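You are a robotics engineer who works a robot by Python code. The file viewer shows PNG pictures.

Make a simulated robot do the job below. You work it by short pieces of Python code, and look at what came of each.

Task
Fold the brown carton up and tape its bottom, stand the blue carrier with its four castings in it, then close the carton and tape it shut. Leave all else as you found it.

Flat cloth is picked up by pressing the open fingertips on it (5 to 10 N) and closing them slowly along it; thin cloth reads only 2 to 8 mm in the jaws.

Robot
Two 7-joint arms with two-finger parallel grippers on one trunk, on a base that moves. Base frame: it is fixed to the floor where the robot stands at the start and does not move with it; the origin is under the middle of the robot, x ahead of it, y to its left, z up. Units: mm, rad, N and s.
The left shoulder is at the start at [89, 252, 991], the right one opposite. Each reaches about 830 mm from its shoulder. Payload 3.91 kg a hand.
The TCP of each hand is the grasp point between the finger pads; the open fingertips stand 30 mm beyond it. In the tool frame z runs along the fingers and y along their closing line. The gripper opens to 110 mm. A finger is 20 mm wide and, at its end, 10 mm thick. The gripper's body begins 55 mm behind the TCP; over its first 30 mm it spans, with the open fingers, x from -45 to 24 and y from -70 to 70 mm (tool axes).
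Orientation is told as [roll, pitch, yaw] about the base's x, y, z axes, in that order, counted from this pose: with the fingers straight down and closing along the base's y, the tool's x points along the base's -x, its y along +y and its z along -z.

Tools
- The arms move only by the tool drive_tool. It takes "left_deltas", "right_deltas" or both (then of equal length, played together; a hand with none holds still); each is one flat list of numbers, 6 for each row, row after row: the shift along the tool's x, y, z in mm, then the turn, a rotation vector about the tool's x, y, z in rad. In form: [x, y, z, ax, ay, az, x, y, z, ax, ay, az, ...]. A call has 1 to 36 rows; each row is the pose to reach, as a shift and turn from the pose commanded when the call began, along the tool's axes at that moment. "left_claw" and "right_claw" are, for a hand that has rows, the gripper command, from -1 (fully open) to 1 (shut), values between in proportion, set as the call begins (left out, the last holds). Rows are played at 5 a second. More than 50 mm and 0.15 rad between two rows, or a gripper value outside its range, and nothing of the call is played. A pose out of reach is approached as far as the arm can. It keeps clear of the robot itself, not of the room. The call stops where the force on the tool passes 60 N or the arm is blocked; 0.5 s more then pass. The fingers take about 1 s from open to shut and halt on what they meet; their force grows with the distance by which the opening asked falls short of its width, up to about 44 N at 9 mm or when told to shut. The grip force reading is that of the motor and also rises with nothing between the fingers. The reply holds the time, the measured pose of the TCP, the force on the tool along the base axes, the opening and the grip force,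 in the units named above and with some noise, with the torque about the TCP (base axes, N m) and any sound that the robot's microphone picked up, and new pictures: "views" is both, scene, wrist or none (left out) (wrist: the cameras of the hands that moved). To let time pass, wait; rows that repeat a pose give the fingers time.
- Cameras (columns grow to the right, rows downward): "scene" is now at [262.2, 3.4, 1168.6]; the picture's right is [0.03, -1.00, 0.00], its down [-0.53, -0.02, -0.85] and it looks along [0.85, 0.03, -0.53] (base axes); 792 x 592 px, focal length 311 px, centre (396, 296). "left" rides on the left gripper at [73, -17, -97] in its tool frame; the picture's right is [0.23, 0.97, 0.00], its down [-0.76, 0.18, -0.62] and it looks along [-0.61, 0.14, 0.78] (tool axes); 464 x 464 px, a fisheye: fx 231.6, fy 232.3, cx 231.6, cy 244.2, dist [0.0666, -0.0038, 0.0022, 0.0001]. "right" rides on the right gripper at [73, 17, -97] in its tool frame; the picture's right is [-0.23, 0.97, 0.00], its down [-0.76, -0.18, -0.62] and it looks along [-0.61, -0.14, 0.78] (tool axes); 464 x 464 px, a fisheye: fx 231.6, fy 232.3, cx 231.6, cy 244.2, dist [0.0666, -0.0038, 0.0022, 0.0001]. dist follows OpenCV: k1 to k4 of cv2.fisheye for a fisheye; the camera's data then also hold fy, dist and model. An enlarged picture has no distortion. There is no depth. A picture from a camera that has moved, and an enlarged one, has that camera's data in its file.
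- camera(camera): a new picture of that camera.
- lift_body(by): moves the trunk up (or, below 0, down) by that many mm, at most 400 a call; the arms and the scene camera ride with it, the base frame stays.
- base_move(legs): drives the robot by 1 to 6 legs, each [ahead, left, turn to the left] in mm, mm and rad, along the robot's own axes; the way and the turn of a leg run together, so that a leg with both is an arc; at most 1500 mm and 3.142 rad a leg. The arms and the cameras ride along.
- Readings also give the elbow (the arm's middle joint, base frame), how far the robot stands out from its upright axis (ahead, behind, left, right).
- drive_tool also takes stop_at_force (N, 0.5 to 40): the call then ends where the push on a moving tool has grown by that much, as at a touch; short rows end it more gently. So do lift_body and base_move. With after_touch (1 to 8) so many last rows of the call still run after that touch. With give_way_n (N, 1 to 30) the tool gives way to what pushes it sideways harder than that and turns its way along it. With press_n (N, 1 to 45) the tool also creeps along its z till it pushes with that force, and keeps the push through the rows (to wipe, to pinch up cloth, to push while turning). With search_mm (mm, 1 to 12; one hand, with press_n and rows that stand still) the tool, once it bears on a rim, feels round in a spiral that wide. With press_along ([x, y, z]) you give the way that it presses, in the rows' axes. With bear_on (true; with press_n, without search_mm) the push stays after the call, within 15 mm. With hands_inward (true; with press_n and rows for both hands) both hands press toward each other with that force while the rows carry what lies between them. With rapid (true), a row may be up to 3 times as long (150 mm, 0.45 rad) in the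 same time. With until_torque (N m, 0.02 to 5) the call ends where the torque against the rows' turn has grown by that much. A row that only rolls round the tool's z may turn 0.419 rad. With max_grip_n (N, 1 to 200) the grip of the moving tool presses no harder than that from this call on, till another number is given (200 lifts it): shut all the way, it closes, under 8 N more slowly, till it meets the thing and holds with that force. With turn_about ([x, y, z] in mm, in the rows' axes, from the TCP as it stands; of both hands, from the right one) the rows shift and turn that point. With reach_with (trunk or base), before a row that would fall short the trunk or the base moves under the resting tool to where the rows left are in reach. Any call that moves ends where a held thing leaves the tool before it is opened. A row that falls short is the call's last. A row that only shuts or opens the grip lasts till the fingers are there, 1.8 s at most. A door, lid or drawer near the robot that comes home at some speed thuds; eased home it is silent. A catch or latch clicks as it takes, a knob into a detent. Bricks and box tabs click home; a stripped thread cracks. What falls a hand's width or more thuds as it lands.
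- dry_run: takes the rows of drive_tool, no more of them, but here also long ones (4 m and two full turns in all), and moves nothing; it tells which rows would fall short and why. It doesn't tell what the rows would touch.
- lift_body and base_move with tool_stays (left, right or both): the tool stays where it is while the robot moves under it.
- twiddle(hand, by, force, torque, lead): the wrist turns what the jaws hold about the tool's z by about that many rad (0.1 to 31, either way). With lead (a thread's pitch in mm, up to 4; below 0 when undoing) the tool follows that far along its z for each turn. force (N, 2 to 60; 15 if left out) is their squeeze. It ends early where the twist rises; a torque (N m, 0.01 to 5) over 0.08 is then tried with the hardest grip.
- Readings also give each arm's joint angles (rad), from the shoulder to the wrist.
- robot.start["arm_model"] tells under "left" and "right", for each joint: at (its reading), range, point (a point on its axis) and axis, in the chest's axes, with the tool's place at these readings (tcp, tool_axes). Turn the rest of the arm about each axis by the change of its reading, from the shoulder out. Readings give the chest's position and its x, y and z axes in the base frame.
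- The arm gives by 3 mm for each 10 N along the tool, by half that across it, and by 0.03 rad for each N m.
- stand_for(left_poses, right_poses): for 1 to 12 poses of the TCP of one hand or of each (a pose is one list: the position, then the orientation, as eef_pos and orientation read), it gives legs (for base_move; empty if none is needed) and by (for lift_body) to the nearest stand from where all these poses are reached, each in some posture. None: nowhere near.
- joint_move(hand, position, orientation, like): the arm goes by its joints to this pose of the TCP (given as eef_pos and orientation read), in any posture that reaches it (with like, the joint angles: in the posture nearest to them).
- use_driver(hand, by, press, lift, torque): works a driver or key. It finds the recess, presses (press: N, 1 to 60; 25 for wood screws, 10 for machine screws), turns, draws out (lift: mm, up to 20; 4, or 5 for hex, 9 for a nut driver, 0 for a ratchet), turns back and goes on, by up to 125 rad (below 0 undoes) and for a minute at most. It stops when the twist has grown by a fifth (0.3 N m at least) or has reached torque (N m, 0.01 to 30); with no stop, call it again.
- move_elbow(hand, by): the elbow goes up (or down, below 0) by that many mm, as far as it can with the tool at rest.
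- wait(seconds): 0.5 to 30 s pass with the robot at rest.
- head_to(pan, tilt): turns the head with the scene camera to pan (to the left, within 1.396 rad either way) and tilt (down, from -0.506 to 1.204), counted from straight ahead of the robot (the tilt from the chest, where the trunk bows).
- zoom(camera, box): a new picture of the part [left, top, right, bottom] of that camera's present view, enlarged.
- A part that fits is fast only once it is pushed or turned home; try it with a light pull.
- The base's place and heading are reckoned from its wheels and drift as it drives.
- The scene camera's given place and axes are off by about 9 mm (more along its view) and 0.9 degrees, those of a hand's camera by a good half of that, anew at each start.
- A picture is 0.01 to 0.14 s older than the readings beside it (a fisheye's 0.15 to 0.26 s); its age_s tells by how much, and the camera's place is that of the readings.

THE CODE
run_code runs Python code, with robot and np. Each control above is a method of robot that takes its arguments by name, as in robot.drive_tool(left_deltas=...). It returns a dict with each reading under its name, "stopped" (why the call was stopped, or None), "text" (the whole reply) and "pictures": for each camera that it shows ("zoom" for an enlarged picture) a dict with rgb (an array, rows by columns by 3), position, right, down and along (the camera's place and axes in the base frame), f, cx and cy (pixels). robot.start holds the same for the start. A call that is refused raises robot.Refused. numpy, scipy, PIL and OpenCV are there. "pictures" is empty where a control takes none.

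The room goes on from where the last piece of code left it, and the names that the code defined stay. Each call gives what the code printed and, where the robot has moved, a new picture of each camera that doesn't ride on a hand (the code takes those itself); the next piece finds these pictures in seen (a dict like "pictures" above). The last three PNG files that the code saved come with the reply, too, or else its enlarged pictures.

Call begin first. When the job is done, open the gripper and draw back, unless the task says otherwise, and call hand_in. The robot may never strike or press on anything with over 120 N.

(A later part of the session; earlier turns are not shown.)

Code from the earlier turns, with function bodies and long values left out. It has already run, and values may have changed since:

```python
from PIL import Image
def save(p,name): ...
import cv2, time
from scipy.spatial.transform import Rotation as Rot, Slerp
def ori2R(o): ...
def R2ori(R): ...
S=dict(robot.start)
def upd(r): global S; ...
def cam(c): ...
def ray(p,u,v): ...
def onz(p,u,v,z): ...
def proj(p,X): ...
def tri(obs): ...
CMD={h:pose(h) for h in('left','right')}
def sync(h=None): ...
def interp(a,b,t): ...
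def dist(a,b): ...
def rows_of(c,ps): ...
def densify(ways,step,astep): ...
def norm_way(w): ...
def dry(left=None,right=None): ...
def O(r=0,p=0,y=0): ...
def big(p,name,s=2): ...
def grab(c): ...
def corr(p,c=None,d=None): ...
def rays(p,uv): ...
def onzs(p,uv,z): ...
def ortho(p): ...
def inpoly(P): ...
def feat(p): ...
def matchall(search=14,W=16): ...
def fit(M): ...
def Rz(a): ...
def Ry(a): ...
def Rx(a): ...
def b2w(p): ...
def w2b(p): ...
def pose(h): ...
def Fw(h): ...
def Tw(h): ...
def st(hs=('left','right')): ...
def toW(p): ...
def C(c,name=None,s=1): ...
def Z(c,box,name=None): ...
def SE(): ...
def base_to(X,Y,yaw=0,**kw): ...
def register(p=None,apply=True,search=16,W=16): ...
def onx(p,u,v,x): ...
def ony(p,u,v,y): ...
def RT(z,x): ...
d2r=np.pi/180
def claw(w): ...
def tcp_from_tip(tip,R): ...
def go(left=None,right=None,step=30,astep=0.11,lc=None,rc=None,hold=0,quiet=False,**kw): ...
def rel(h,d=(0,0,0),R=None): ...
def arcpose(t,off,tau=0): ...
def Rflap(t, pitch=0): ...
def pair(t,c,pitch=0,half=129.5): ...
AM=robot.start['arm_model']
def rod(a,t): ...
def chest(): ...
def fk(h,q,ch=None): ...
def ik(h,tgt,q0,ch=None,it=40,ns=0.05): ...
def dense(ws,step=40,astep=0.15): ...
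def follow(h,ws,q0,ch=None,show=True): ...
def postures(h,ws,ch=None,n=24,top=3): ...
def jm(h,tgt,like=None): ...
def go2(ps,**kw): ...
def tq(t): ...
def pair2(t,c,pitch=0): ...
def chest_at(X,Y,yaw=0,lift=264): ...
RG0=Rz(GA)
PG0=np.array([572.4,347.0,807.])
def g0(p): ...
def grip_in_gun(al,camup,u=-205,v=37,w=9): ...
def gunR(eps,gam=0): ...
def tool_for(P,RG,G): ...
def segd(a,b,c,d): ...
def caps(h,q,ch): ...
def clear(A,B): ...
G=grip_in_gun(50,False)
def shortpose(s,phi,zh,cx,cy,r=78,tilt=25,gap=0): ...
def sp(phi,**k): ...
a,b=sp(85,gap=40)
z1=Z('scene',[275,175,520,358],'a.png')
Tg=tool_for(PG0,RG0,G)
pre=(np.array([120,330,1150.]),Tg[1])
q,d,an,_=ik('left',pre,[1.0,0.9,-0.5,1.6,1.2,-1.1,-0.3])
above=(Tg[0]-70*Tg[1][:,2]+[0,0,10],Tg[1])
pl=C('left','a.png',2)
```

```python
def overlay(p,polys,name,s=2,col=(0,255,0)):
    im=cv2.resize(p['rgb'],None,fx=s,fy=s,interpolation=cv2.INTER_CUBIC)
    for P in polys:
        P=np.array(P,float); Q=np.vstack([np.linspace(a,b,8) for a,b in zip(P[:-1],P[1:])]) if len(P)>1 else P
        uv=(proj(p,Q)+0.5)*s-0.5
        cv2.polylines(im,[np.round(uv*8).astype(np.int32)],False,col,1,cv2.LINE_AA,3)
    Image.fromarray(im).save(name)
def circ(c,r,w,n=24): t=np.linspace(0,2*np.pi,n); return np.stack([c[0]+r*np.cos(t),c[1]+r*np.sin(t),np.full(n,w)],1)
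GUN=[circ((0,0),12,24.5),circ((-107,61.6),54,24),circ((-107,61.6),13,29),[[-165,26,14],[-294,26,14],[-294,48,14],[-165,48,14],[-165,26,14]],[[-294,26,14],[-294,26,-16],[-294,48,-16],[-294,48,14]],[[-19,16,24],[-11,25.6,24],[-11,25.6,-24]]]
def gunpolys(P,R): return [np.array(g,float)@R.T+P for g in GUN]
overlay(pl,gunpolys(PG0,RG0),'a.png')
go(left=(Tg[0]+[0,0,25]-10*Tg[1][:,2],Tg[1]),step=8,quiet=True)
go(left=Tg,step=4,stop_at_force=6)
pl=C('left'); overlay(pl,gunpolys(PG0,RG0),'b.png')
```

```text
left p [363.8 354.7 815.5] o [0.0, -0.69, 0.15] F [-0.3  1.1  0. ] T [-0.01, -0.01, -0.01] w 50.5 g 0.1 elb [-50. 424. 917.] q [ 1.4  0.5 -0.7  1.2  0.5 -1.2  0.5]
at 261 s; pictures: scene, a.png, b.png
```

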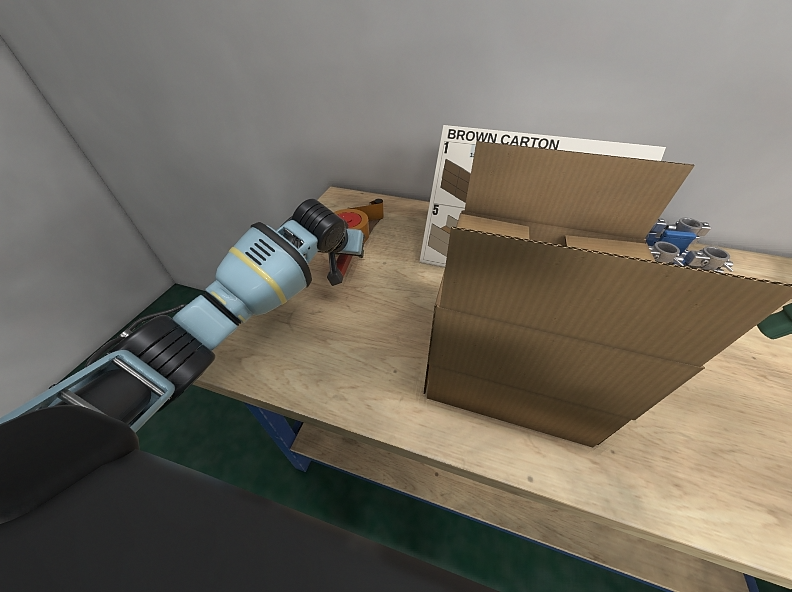

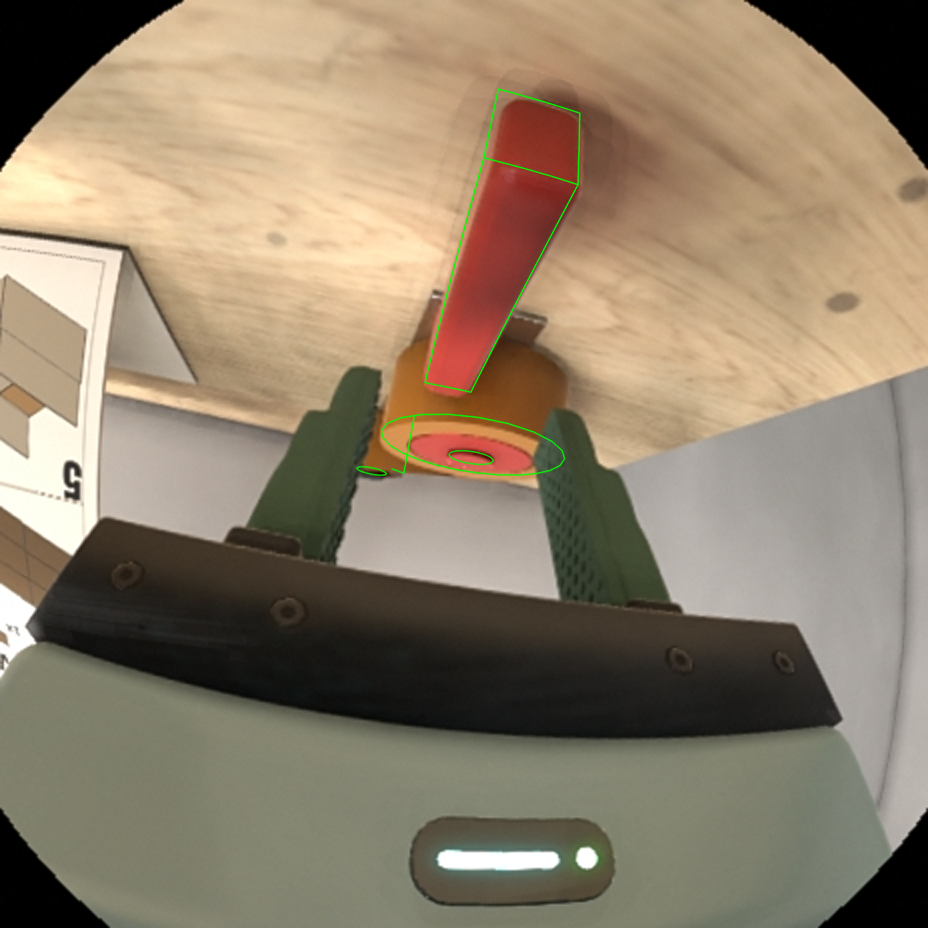

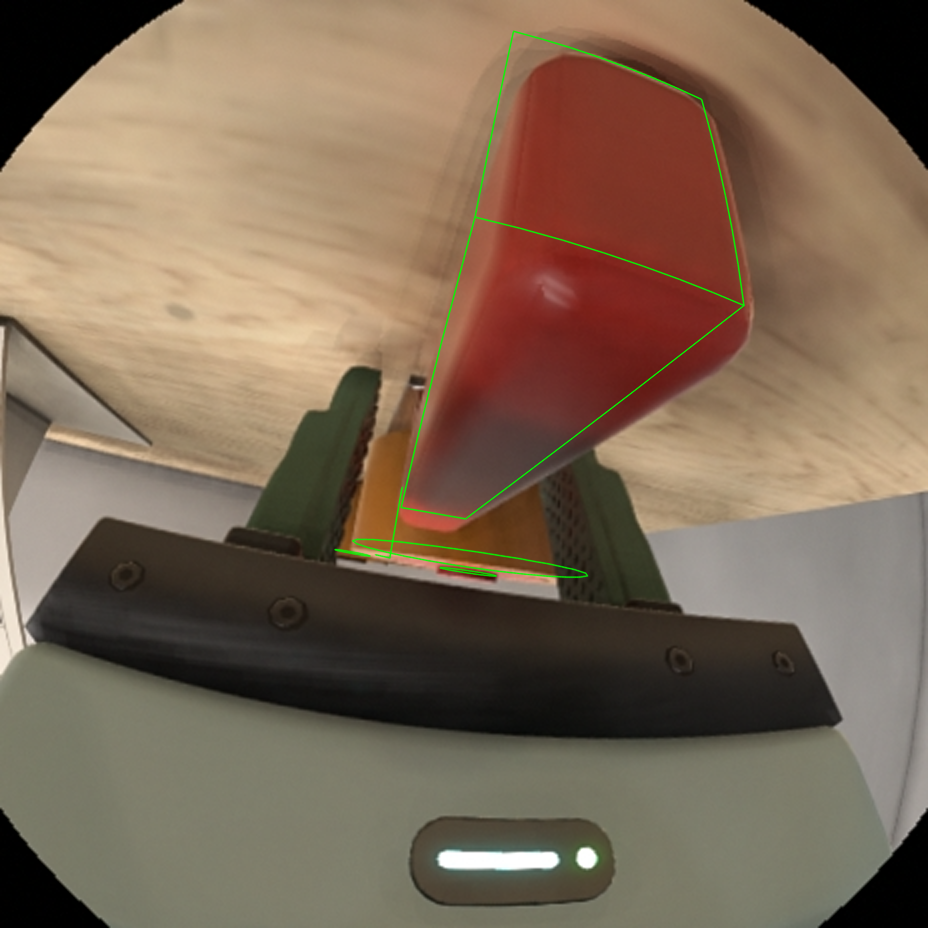

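```python
go(left=(Tg[0]+[0,-0.5,0],Tg[1]),lc=1,hold=7)
pg0=C('left')
p,R=pose('left'); GH=(RG0.T@(p-PG0),RG0.T@R); print(GH[0],Rot.from_matrix(G[1].T@GH[1]).as_rotvec()*1000)
go(left=rel('left',[0,0,40]),step=5,hold=3)
pg1=C('left')
Image.fromarray(np.hstack([pg0['rgb'],pg1['rgb']])).resize((1392,696)).save('a.png')
```

```text
left p [364.5 350.  816.6] o [-0.0, -0.7, 0.15] F [ 1.9 -0.3  2.1] T [0.07, 0.01, -0.11] w 21.8 g 43.9 elb [-47. 428. 917.] q [ 1.4  0.5 -0.7  1.2  0.5 -1.2  0.6]
[-205.    34.8    9.6] [ 2.9 -2.9 -0.2]
left p [363.4 350.6 855.3] o [-0.01, -0.7, 0.16] F [-0.2 -1.3 -3.1] T [-0.11, 0.32, 0.02] w 21.2 g 44.0 elb [-43. 428. 932.] q [ 1.5  0.5 -0.7  1.3  0.5 -1.3  0.6]
at 265 s; pictures: scene, a.png
```

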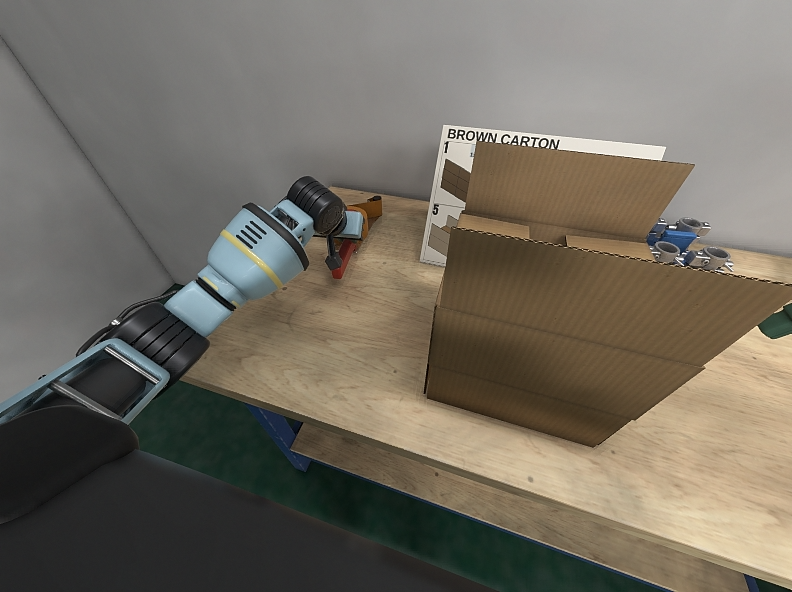

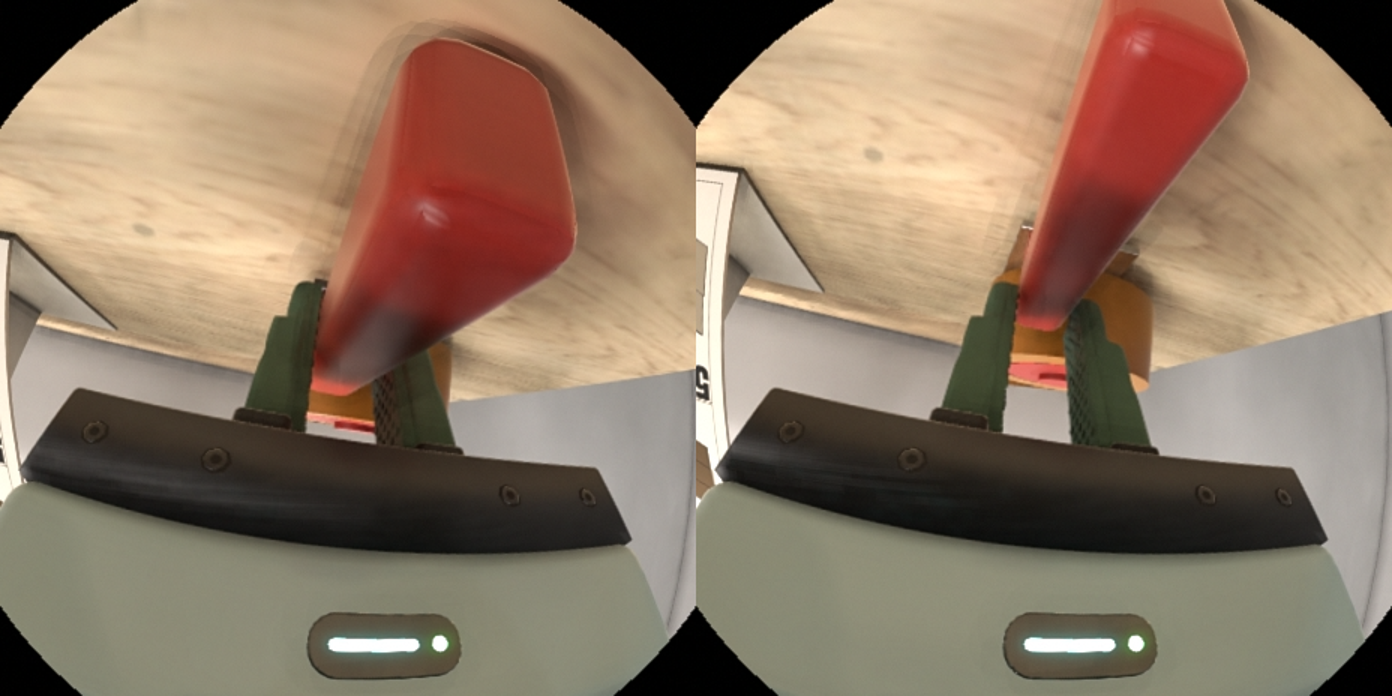

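```python
upd(robot.wait(seconds=1)); st(['left'])
pg2=C('left'); overlay(pg2,gunpolys(PG0,RG0),'a.png')
zz=Z('scene',[280,170,400,300]); overlay(zz,gunpolys(PG0,RG0),'b.png',1)
```

```text
left p [363.5 350.7 855.2] o [-0.01, -0.7, 0.16] F [ 0.1  0.7 -4.5] T [-0.12, 0.31, 0.03] w 21.2 g 43.4 elb [-43. 428. 932.] q [ 1.5  0.5 -0.7  1.3  0.5 -1.3  0.6]
at 266 s; pictures: scene, a.png, b.png
```

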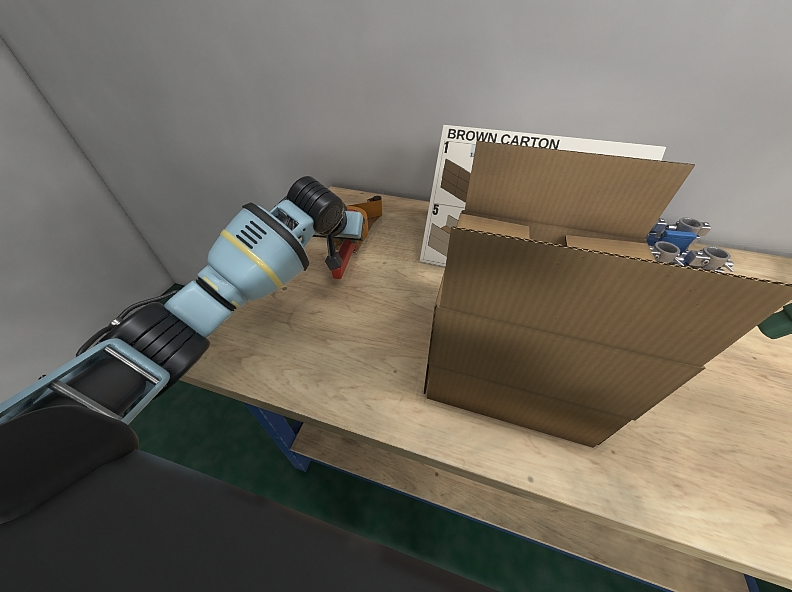

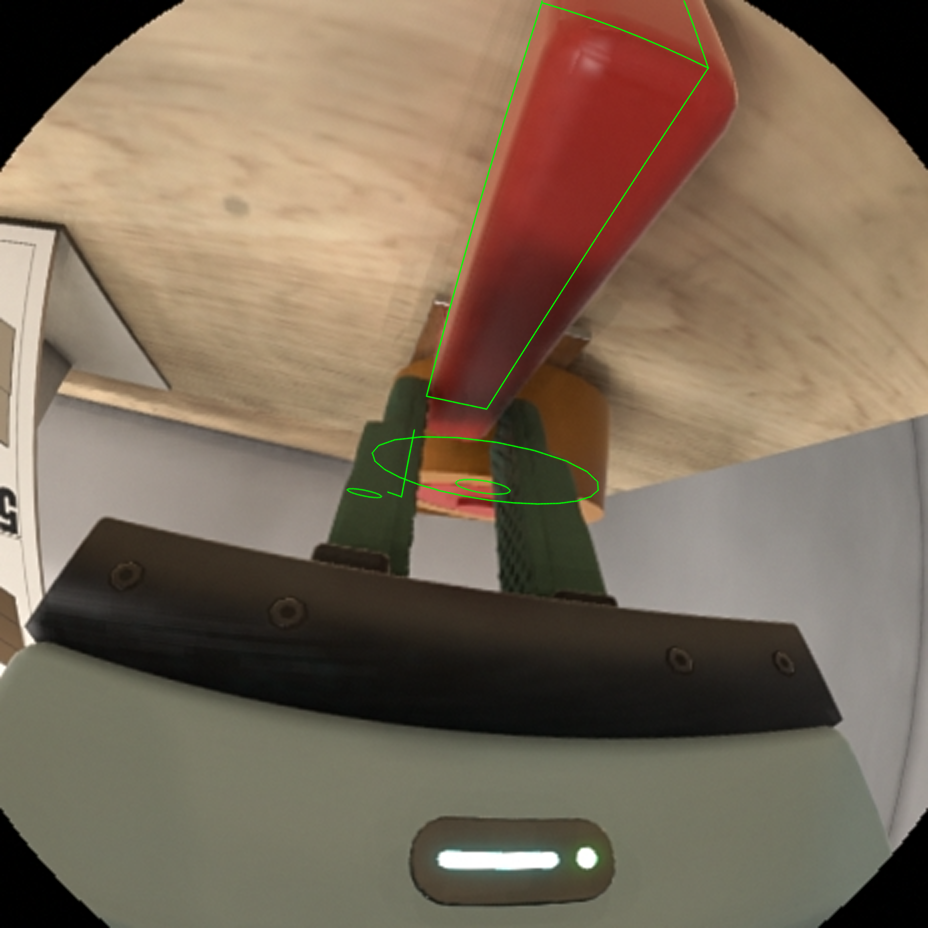

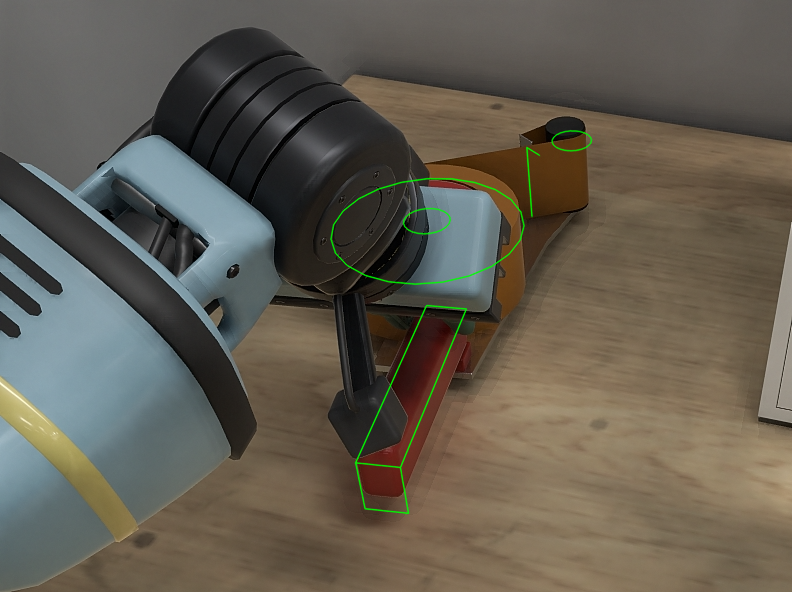

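```python
go(left=rel('left',[0,0,-8]),step=2,hold=2)
go(left=rel('left'),lc=claw(50),hold=4)
pl=C('left'); overlay(pl,gunpolys(PG0,RG0),'a.png')
zz=Z('scene',[280,170,400,300]); overlay(zz,gunpolys(PG0,RG0),'b.png',1)
```

```text
left p [364.  351.9 848.3] o [-0.01, -0.7, 0.16] F [ 0.6 -0.3 -3.7] T [-0.14, 0.31, -0.02] w 21.2 g 44.3 elb [-44. 428. 930.] q [ 1.5  0.5 -0.7  1.3  0.5 -1.2  0.6]
left p [364.4 351.9 848.4] o [-0.01, -0.71, 0.16] F [-0.2 -0.7  0.5] T [-0.0, -0.02, 0.01] w 50.7 g 0.1 elb [-43. 428. 929.] q [ 1.4  0.5 -0.7  1.3  0.5 -1.2  0.6]
at 270 s; pictures: scene, a.png, b.png
```

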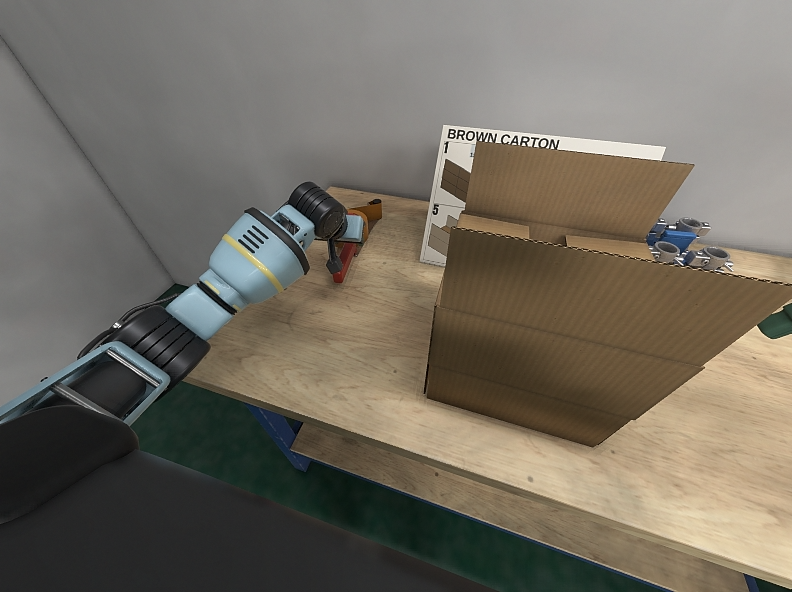

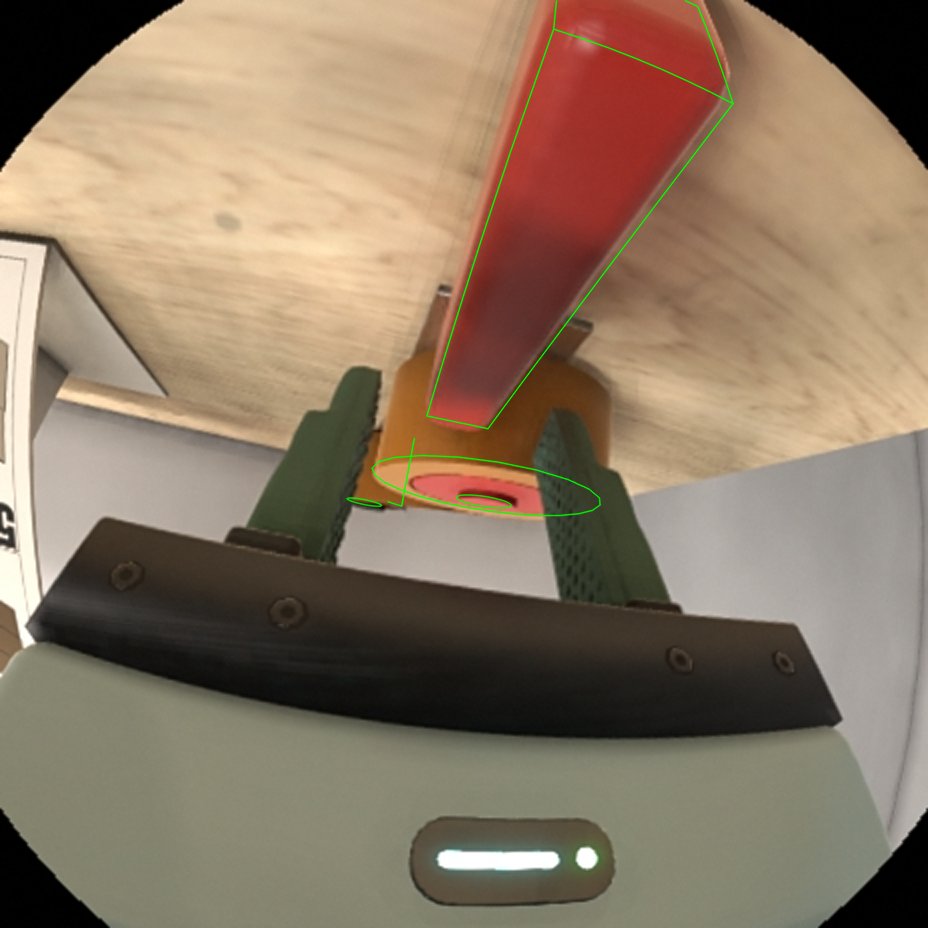

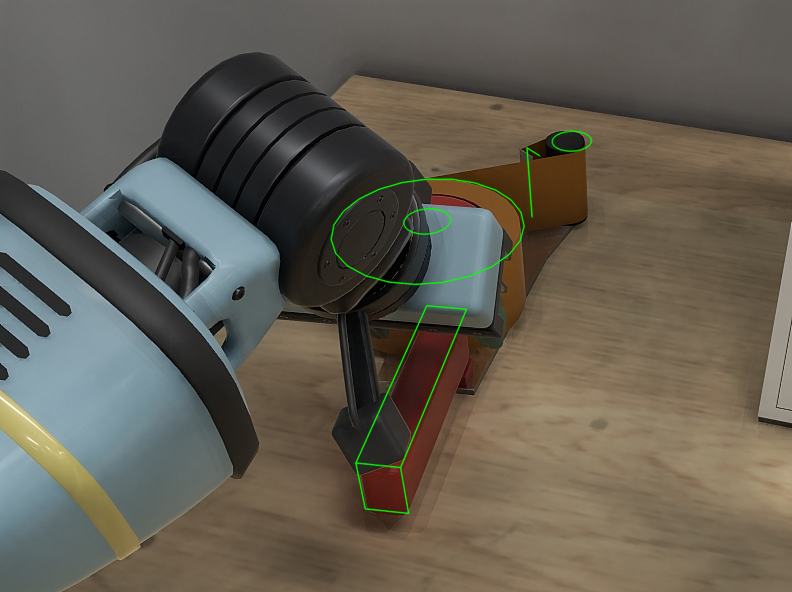

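```python
go(left=Tg,step=5,hold=2)
go(left=rel('left'),lc=1,hold=7)
ims=[C('left')['rgb']]
for i in range(5):
    go(left=rel('left',[0,0,3]),hold=2,quiet=True); print(pose('left')[0],Fw('left'),np.round(Tw('left'),2).tolist(),S['left_width'],S['left_grasp_force']); ims.append(C('left')['rgb'])
Image.fromarray(np.vstack([np.hstack(ims[:3]),np.hstack(ims[3:])])).save('a.png')
```

```text
left p [363.3 350.9 815.8] o [-0.01, -0.71, 0.16] F [-0.3  0.2  0.5] T [0.01, 0.01, -0.01] w 50.7 g 0.1 elb [-49. 425. 916.] q [ 1.4  0.5 -0.7  1.2  0.5 -1.2  0.6]
left p [363.4 350.9 816.1] o [-0.0, -0.71, 0.16] F [ 0.1 -0.6  0.6] T [0.1, -0.01, 0.03] w 21.7 g 44.5 elb [-47. 426. 918.] q [ 1.4  0.5 -0.7  1.2  0.5 -1.2  0.6]
[364.3 351.3 818. ] [ 0.9 -0.8 -2.9] [-0.14, 0.21, 0.0] 21.7 44.6
[364.4 351.3 820.5] [ 0.2 -0.2 -3.4] [-0.12, 0.33, -0.02] 21.7 44.4
[363.7 351.7 826. ] [ 1.2 -0.3 -4.9] [-0.12, 0.32, 0.02] 21.7 43.5
[363.6 351.5 828.1] [ 0.3  0.1 -4.3] [-0.16, 0.34, -0.02] 21.7 44.0
[364.1 351.3 830.9] [-0.1 -0.2 -3.7] [-0.11, 0.32, 0.0] 21.7 44.3
at 278 s; pictures: scene, a.png
```

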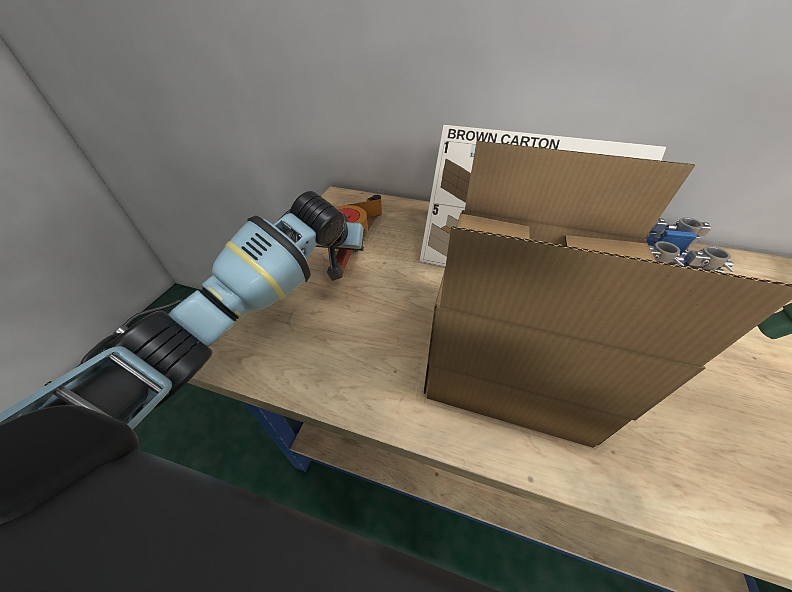

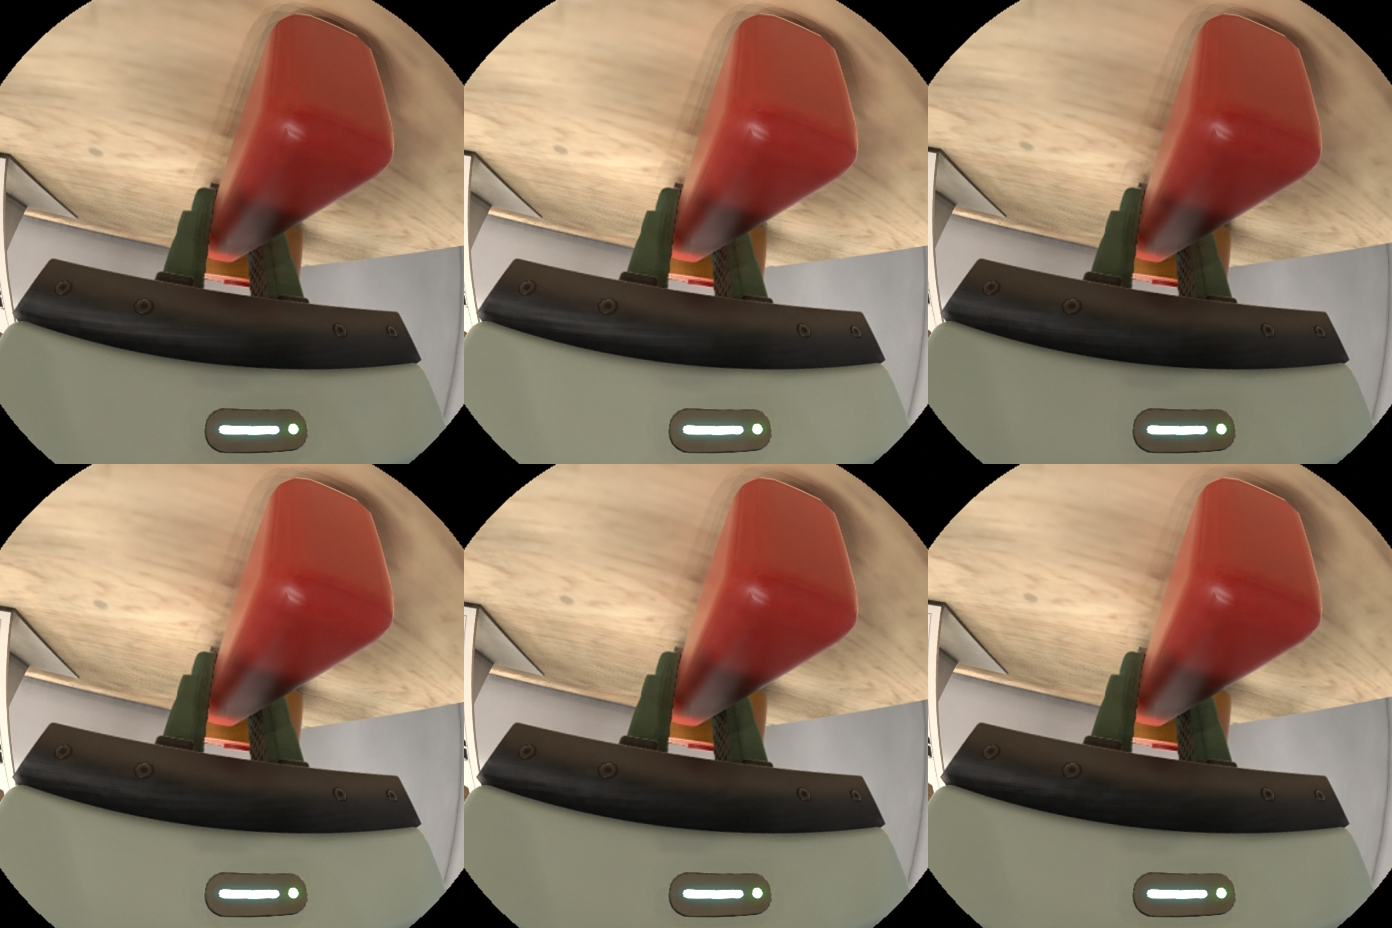

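```python
GH=(RG0.T@(np.array([363.4,350.9,816.1])-PG0),G[1])
go(left=rel('left',[-20,0,60]),step=8,quiet=True)
go(left=tool_for([400,330,930],Rz(0),GH),step=15,quiet=True)
r=upd(robot.lift_body(by=165)); upd(robot.wait(seconds=0.5)); sync(); print(S['trunk travel left (down, up)'])
w=[tool_for([330,260,1080],Rz(-0.4),GH),tool_for([200,180,1060],gunR(40),GH),tool_for([200,180,1000],gunR(70),GH)]
dry(left=w)
go(left=w,step=15,astep=0.06)
upd(robot.head_to(pan=0.3,tilt=0.6))
sc=C('scene'); p,R=pose('left'); RG=R@GH[1].T; P=p-RG@GH[0]
uv=proj(sc,P)[0]; zz=Z('scene',[uv[0]-90,uv[1]-105,uv[0]+90,uv[1]+30],'a.png'); overlay(zz,gunpolys(P,RG),'b.png',1)
C('left','c.png')
```

```text
[-514.0, 0.0]
every row is in reach
left p [ 191.2  216.3 1207.2] o [0.52, 0.8, -2.75] F [ 0.2 -1.  -4.3] T [0.22, 0.06, 0.03] w 21.7 g 44.2 elb [-110.  490. 1192.] q [ 1.4  0.7 -1.   1.9  0.8 -1.3 -2. ]
at 299 s; pictures: scene, a.png, b.png, c.png
```

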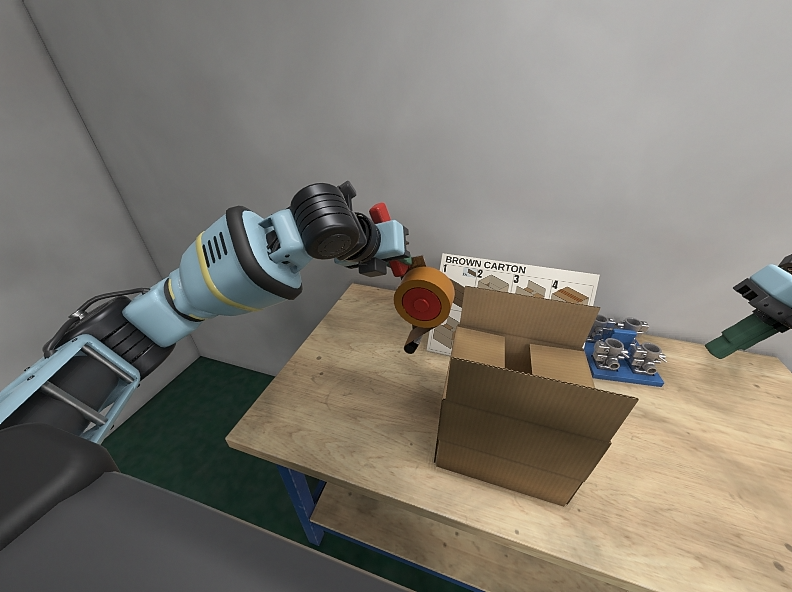

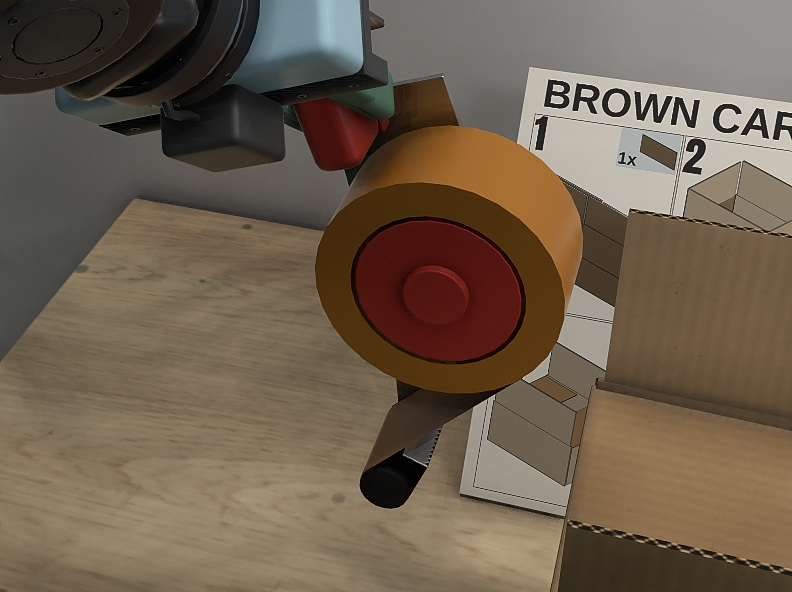

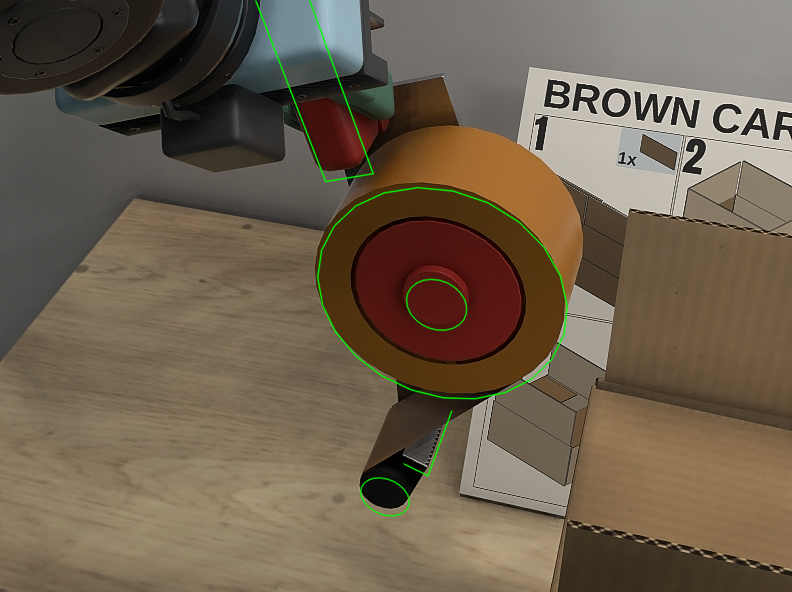

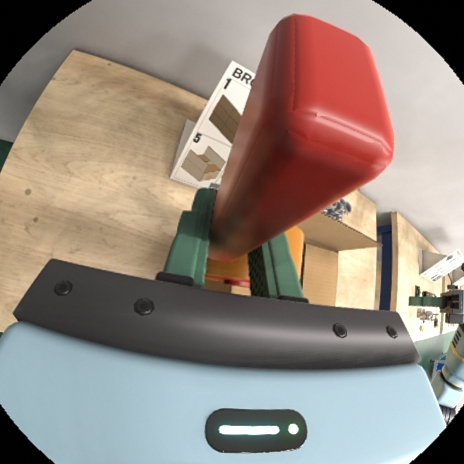

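```python
PS=np.array([335,250,807.]); RS=Rz(-0.25)
w=[tool_for([200,220,1050],gunR(45),GH),tool_for([320,270,1000],Rz(-0.4),GH),tool_for(PS+[0,0,80],RS,GH),tool_for(PS+[0,0,15],RS,GH)]
dry(left=w)
go(left=w,step=15,astep=0.06)
go(left=tool_for(PS+[0,0,-6],RS,GH),step=2,stop_at_force=5)
```

```text
every row is in reach
left p [145.8 336.  830.9] o [0.0, -0.7, -0.26] F [-0.  -0.2 -3.3] T [-0.01, 0.34, 0.01] w 21.7 g 44.4 elb [-258.  479. 1008.] q [ 0.4  0.7 -0.6  1.6  0.6 -0.9  0.2]
  off left 7.1 0.013
STOPPED stopped in row 10 (left hand): the force on the tool changed by as much as was asked; the commanded pose now l
left p [146.7 334.8 816.8] o [0.0, -0.71, -0.26] F [-0.3  0.1 -1.3] T [-0.17, 0.06, -0.01] w 21.7 g 44.2 elb [-260.  474. 1007.] q [ 0.4  0.7 -0.6  1.6  0.6 -0.8  0.2]
at 316 s; pictures: scene
```

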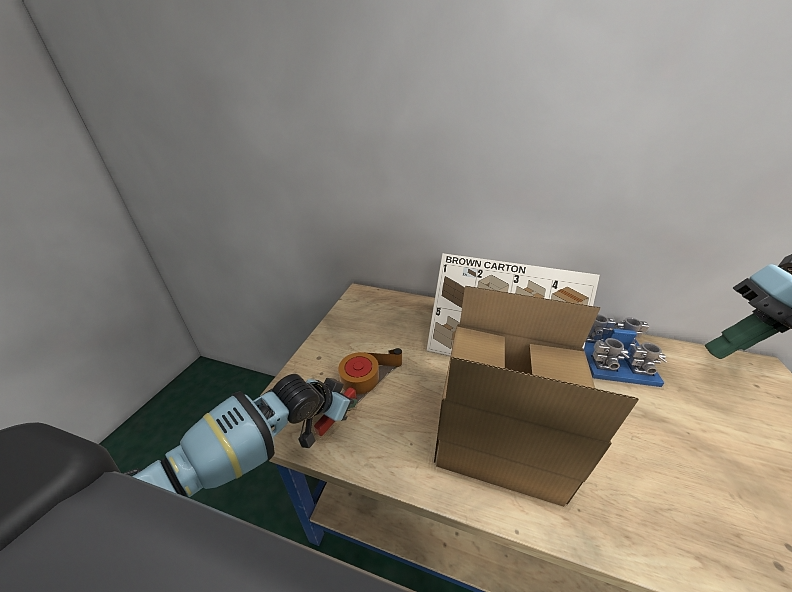

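```python
go(left=rel('left',[0,0,-0.7]),hold=1,quiet=True)
go(left=rel('left'),lc=claw(50),hold=4)
TGS=pose('left')
go(left=[rel('left',[-15,4,50]),rel('left',[-30,10,200])],step=20,quiet=True)
def tipcorners(w,ch=1.5):
    return np.array([[sx*(10-ch),sy*(w/2+10-ch),30-0.3] for sx in(-1,1) for sy in(-1,1)])
def touch(R,pt,n,gap=0,w=0,ref=(0,0,28)):
    # tool pose so that tool point ref lies over pt and the deepest tip corner touches the plane (pt,n)
    n=np.array(n,float); p=np.array(pt,float)-R@np.array(ref,float)
    dmin=(((tipcorners(w)@R.T+p)-pt)@n).min()
    return (p+n*(gap-dmin),R)
def lean(az,tilt):  # fingers point along azimuth az, tilt from vertical, camera on the upper side
    d=np.array([np.cos(az*d2r),np.sin(az*d2r),0]); t=tilt*d2r
    return RT(d*np.sin(t)-np.array([0,0,np.cos(t)]),d*np.cos(t)+np.array([0,0,np.sin(t)]))
def longpose(s,phi,R,y,zh,cx,r=72,gap=0,half=102.5):
    a=np.array([-s*np.sin(phi*d2r),0,np.cos(phi*d2r)]); n=np.array([s*np.cos(phi*d2r),0,np.sin(phi*d2r)])
    return touch(R,np.array([cx+s*half,y,zh])+r*a+3*n,n,gap)
RRl=lean(27,53); RLl=lean(-90,38)
CX,CY=177.5,-40.5; ZH=1007.5
def lp(phi,**k): return longpose(1,phi,RLl,CY+85,ZH,CX,**k),longpose(-1,phi,RRl,CY+85,ZH,CX,**k)
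ch=chest_at(-335,-110,lift=250)
wl=[(lp(0,gap=25)[0][0]+[0,60,80],RLl),lp(0,gap=25)[0],lp(45)[0],lp(90)[0],(lp(90)[0][0]+[0,150,100],RLl),(TGS[0]+[-30,10,200],TGS[1]),TGS]
rL=postures('left',wl,ch,top=2)
wr=[lp(0,gap=40)[1],lp(45)[1],lp(90)[1],touch(lean(0,50),[CX-92,CY-20,1011],[0,0,1],w=110)]
rR=postures('right',wr,ch,top=3); st()
```

```text
left p [146.8 335.6 815.1] o [-0.0, -0.7, -0.26] F [-0.2 -0.2 -0.3] T [0.0, 0.01, -0.03] w 49.7 g 0.0 elb [-259.  471. 1005.] q [ 0.4  0.6 -0.6  1.5  0.6 -0.8  0.2]
right worst 0.3 margin 0.28 jump 0.15
   q [ 1.8 -0.1 -1.7  2.1 -2.5  1.5  1.8] err 0 0.0 elb [   5. -304. 1272.]
   q [ 1.9 -0.  -1.8  1.8 -2.5  1.2  1.7] err 0 0.0 elb [   8. -328. 1282.]
   q [ 1.8 -0.  -1.9  1.7 -2.6  1.1  1.7] err 0 0.0 elb [  10. -328. 1245.]
   q [ 1.9 -0.  -1.9  2.  -2.4  1.6  2.1] err 0 0.0 elb [   9. -331. 1277.]
right worst 0.1 margin 0.24 jump 0.17
   q [ 1.8 -0.1 -1.7  2.1  0.6 -1.5 -1.4] err 0 0.0 elb [   6. -305. 1264.]
   q [ 1.7  0.  -1.7  1.8  0.6 -1.3 -1.6] err 0 0.0 elb [  11. -336. 1243.]
   q [ 1.6  0.  -1.7  1.7  0.5 -1.2 -1.6] err 0 0.0 elb [   8. -339. 1198.]
   q [ 1.7  0.1 -1.8  2.   0.6 -1.8 -1.2] err 0 0.0 elb [  10. -351. 1211.]
right worst 0.3 margin 0.24 jump 0.17
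   q [ 2.1 -0.2 -1.9  2.1  0.8 -1.3 -1.1] err 0 0.0 elb [ -20. -280. 1361.]
   q [ 1.8 -0.  -1.8  1.8  0.6 -1.2 -1.5] err 0 0.0 elb [   9. -330. 1273.]
   q [ 1.7  0.  -1.8  1.7  0.5 -1.2 -1.6] err 0 0.0 elb [   9. -336. 1212.]
   q [ 1.7  0.  -1.8  2.   0.6 -1.8 -1.2] err 0 0.0 elb [  10. -349. 1218.]
left p [ 116.8  346.5 1016.5] o [-0.0, -0.7, -0.25] F [-0.9  0.3 -0.4] T [-0.03, 0.01, -0.02] w 49.7 g 0.1 elb [-252.  535. 1068.] q [ 0.5  0.9 -0.4  2.   0.8 -1.3  0.4]
right p [ 188.5 -304.8 1153.6] o [-0.43, -0.0, -3.13] F [ 0.5 -1.  -0.6] T [0.0, -0.03, -0.01] w 0.0 g 33.5 elb [ -91. -399. 1195.] q [ 1.4  0.6 -0.6  1.1  1.4 -2.  -2.8]
at 321 s; pictures: scene
```

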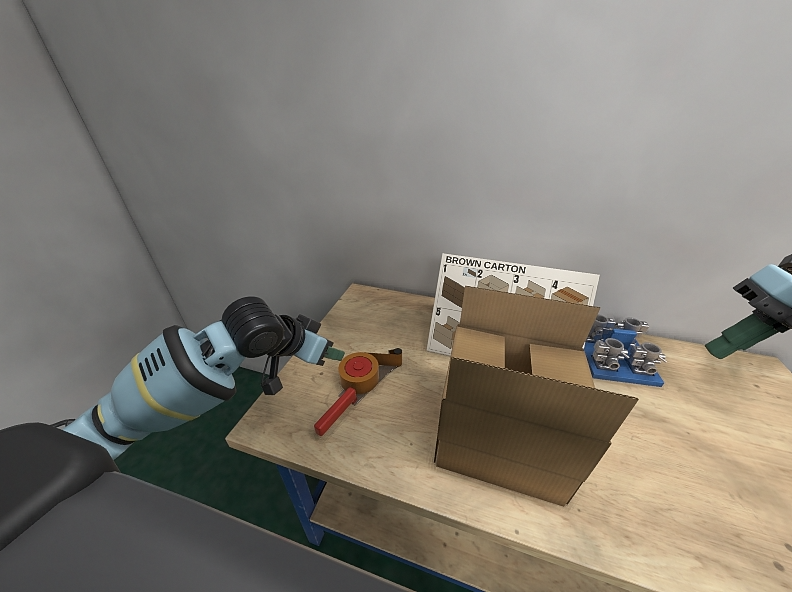

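```python
def ikfix(h,tgt,q0,ch,j=2,it=25):
    q=np.array(q0,float); idx=[i for i in range(7) if i!=j]
    for k in range(it):
        p,R,pts,ax=fk(h,q,ch)
        e=np.r_[(tgt[0]-p)/300,cv2.Rodrigues(tgt[1]@R.T)[0].ravel()]
        if np.linalg.norm(e)<2e-3: break
        J=np.vstack([np.cross(ax,p-pts).T/300,ax.T])[:,idx]
        dq=np.linalg.solve(J.T@J+2e-3*np.eye(6),J.T@e); q[idx]+=dq*min(1,0.6/abs(dq).max())
    return q,np.linalg.norm(e)
def family(h,tgt,ch,sg=-1,q3s=np.arange(-2.2,0.9,0.3)):
    lo,hi=AM[h]['range'].T; out=[]; q=np.array([1.6,0.5,-1.2,1.5,1.0 if sg<0 else -2.0,1.3*sg,0.])
    for q3 in q3s:
        q[2]=q3; q2,e=ikfix(h,tgt,q,ch,it=25 if not out else 12)
        if e>5e-3: continue
        if np.sign(q2[5])!=sg: q2[4]+=np.pi; q2[5]*=-1; q2[6]+=np.pi
        q2[4:]=(q2[4:]+np.pi)%(2*np.pi)-np.pi; q=q2.copy()
        m=min((q2-lo).min(),(hi-q2).min())
        if m>0.06: out.append((q2,m))
    return out
def bodycaps(ch):
    T=lambda *a:ch[0]+ch[1]@np.array(a,float)
    return dict(head=(T(-20,0,200),T(-20,0,260),110),chest=(T(20,-110,-20),T(20,110,-20),105),belly=(T(0,0,-100),T(-30,0,-350),120))
def guncaps(P,RG):
    T=lambda *a:np.array(P,float)+RG@np.array(a,float)
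    return dict(roll=(T(-107,62,0),T(-107,62,1),58),nose=(T(0,0,0),T(-60,15,0),28))
ZT=1011
RH=touch(RRl,[CX-6,CY+31,ZT],[0,0,1],w=110); RP=touch(lean(0,50),[CX-92,CY-20,ZT],[0,0,1],w=110)
GS=[([CX,CY-160,ZT-50],92),([CX,CY-100,ZT+12],88)]
GE=[([CX,CY,ZT+12],60),([CX,CY+143,ZT-55],28)]
def evalbase(X,Y,yaw,lift,show=False):
    ch=chest_at(X,Y,yaw,lift); B=bodycaps(ch); out={}
    def fam(h,t):
        r=[]
        for q,m in family(h,t,ch):
            c=caps(h,q,ch); cb=clear({k:v for k,v in c.items() if k!='up'},B)[0]
            if cb>0: r.append((q,m,c))
        return r
    for n,t in dict(far=lp(0,gap=20)[0],gun=TGS,end=tool_for(GE[1][0],gunR(GE[1][1]),GH)).items():
        f=fam('left',t); out[n]=len(f)
        if not f: return out
    out['r0']=len(fam('right',lp(0,gap=25)[1])); out['pin']=len(fam('right',RP))
    fr=fam('right',RH)
    for i,(P,e) in enumerate(GS):
        fl=fam('left',tool_for(P,gunR(e),GH)); gc=guncaps(P,gunR(e))
        if not fl or not fr: out['s%d'%i]=None; continue
        cs=[(clear({**a[2],**gc},b[2]),a[0],b[0]) for a in fl[:3] for b in fr[-3:]]
        best=max(cs,key=lambda c:c[0][0]); out['s%d'%i]=best[0]
        if show: print(best[0],best[1],best[2],fk('left',best[1],ch)[2][3],fk('right',best[2],ch)[2][3])
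    return out
t0=time.time()
for yaw in (0,-0.25,-0.5):
    for X in (-340,-400):
        for Y in (-80,20,120):
            print(yaw,X,Y,evalbase(X,Y,yaw,240))
print(time.time()-t0)
```

```text
0 -340 -80 {'far': 0}
0 -340 20 {'far': 0}
0 -340 120 {'far': 0}
0 -400 -80 {'far': 0}
0 -400 20 {'far': 0}
0 -400 120 {'far': 0}
-0.25 -340 -80 {'far': 8, 'gun': 11, 'end': 6, 'r0': 3, 'pin': 4, 's0': (60, 'body', 'fore'), 's1': (24, 'nose', 'body')}
-0.25 -340 20 {'far': 8, 'gun': 11, 'end': 9, 'r0': 5, 'pin': 6, 's0': (42, 'fore', 'wr'), 's1': (24, 'nose', 'body')}
-0.25 -340 120 {'far': 10, 'gun': 10, 'end': 10, 'r0': 6, 'pin': 6, 's0': None, 's1': None}
-0.25 -400 -80 {'far': 11, 'gun': 11, 'end': 5, 'r0': 3, 'pin': 5, 's0': (61, 'body', 'fore'), 's1': (24, 'nose', 'body')}
-0.25 -400 20 {'far': 10, 'gun': 11, 'end': 11, 'r0': 5, 'pin': 6, 's0': None, 's1': (24, 'nose', 'body')}
-0.25 -400 120 {'far': 0}
-0.5 -340 -80 {'far': 8, 'gun': 6, 'end': 2, 'r0': 1, 'pin': 3, 's0': (52, 'body', 'fore'), 's1': (24, 'nose', 'body')}
-0.5 -340 20 {'far': 8, 'gun': 7, 'end': 5, 'r0': 4, 'pin': 5, 's0': (64, 'body', 'wr'), 's1': (24, 'nose', 'body')}
-0.5 -340 120 {'far': 8, 'gun': 10, 'end': 0}
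-0.5 -400 -80 {'far': 8, 'gun': 8, 'end': 2, 'r0': 1, 'pin': 3, 's0': None, 's1': None}
-0.5 -400 20 {'far': 8, 'gun': 9, 'end': 6, 'r0': 5, 'pin': 5, 's0': (59, 'fore', 'wr'), 's1': (24, 'nose', 'body')}
-0.5 -400 120 {'far': 11, 'gun': 11, 'end': 9, 'r0': 5, 'pin': 6, 's0': None, 's1': (24, 'nose', 'body')}
4.644560813903809
at 321 s; pictures: none, as the robot has not moved
```

```python
print(evalbase(-372,-25,-0.28,240,True))
go(left=([100,330,1180],CMD['left'][1]),right=([60,-330,1200],CMD['right'][1]),quiet=True)
r=base_to(-372,-25,-0.28)
upd(robot.lift_body(by=-24)); upd(robot.head_to(pan=0.28,tilt=0.7)); upd(robot.wait(seconds=0.5)); register(); sync(); st(); print(chest())
for h,t in (('left',lp(0,gap=25)[0]),('right',lp(0,gap=40)[1]),('right',RH)):
    print(h)
    for q,m in family(h,t,chest()): print('  ',q,round(m,2),fk(h,q)[2][3].round(),clear({k:v for k,v in caps(h,q,chest()).items() if k!='up'},bodycaps(chest())))
```

```text
(62, 'body', 'fore') [ 2.3 -0.2 -2.2  1.2  1.5 -1.2 -1.4] [ 1.  -0.  -1.   1.6  0.4 -1.2 -2.7] [ -48.8   34.7 1389.7] [-163.7 -307.2 1027.2]
(24, 'nose', 'body') [ 2.5 -0.  -2.2  1.5  1.5 -1.1 -1.3] [ 1.6  0.1 -1.6  1.6  0.6 -0.9 -2.1] [ -54.4  115.7 1455.3] [-111.2 -369.1 1168.2]
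{'far': 8, 'gun': 11, 'end': 8, 'r0': 5, 'pin': 5, 's0': (62, 'body', 'fore'), 's1': (24, 'nose', 'body')}
base [-369.9  -22.2    0. ] -0.273 None
register n 502 shift [ 0.1 -0.3] mrad 1.6 res 0.34
left p [ 162.9  135.  1157. ] o [-0.0, -0.7, -0.53] F [ 0.9  0.4 -0.5] T [-0.01, 0.0, -0.02] w 49.7 g 0.0 elb [ -47.  414. 1109.] q [ 1.   0.9 -0.4  2.2  1.  -1.7  0.5]
right p [ -61.1 -485.9 1178.7] o [-0.43, -0.0, 2.87] F [-0.2  0.   0. ] T [0.04, 0.01, -0.03] w 0.0 g 34.2 elb [-328. -584. 1166.] q [ 1.2  1.  -0.4  1.7  1.8 -2.  -2.4]
(array([-366.4,  -22.4, 1240.6]), array([[ 0.9,  0.3,  0.2],
       [-0.3,  1. , -0.1],
       [-0.2,  0. ,  1. ]]))
left
   [ 2.1  0.6 -2.2  0.9  2.7 -1.1  1.8] 0.16 [  37.  300. 1303.] (257, 'fore', 'chest')
   [ 2.   0.6 -1.9  0.9  2.4 -1.2  2. ] 0.44 [  38.  311. 1275.] (259, 'fore', 'chest')
   [ 1.8  0.7 -1.6  0.9  2.2 -1.3  2. ] 0.68 [  39.  315. 1246.] (259, 'fore', 'chest')
   [ 1.7  0.7 -1.3  0.9  2.  -1.4  2.1] 0.65 [  40.  312. 1217.] (257, 'fore', 'chest')
   [ 1.6  0.6 -1.   0.9  1.7 -1.5  2.1] 0.54 [  40.  302. 1189.] (253, 'fore', 'chest')
   [ 1.5  0.5 -0.7  0.9  1.5 -1.6  2.1] 0.41 [  39.  283. 1163.] (245, 'fore', 'chest')
   [ 1.4  0.4 -0.4  0.9  1.2 -1.7  2.1] 0.28 [  38.  256. 1141.] (235, 'fore', 'chest')
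   [ 1.4  0.3 -0.1  0.9  0.9 -1.9  2. ] 0.14 [  36.  220. 1128.] (223, 'fore', 'chest')
right
   [ 2.2 -0.1 -1.9  2.1  0.7 -1.1 -1.3] 0.35 [-103. -309. 1348.] (58, 'wr', 'chest')
   [ 1.7  0.  -1.6  2.1  0.6 -1.4 -1.7] 0.41 [ -90. -340. 1209.] (58, 'wr', 'chest')
   [ 1.3 -0.  -1.3  2.1  0.4 -1.6 -2.2] 0.37 [-125. -313. 1077.] (58, 'wr', 'chest')
   [ 0.8 -0.3 -1.   2.1 -0.  -1.7 -2.7] 0.14 [-219. -211.  973.] (42, 'fore', 'chest')
right
   [ 2.1 -0.1 -2.2  1.7  0.6 -0.6 -1.3] 0.35 [ -97. -316. 1326.] (171, 'fore', 'chest')
   [ 1.9  0.1 -1.9  1.7  0.6 -0.8 -1.8] 0.48 [ -94. -360. 1248.] (179, 'fore', 'chest')
   [ 1.6  0.1 -1.6  1.7  0.6 -0.9 -2.1] 0.53 [-105. -372. 1168.] (180, 'fore', 'chest')
   [ 1.3  0.1 -1.3  1.7  0.5 -1.1 -2.4] 0.5 [-127. -356. 1091.] (175, 'fore', 'chest')
   [ 1.1 -0.  -1.   1.7  0.4 -1.2 -2.7] 0.33 [-160. -309. 1025.] (161, 'fore', 'chest')
at 328 s; pictures: scene
```

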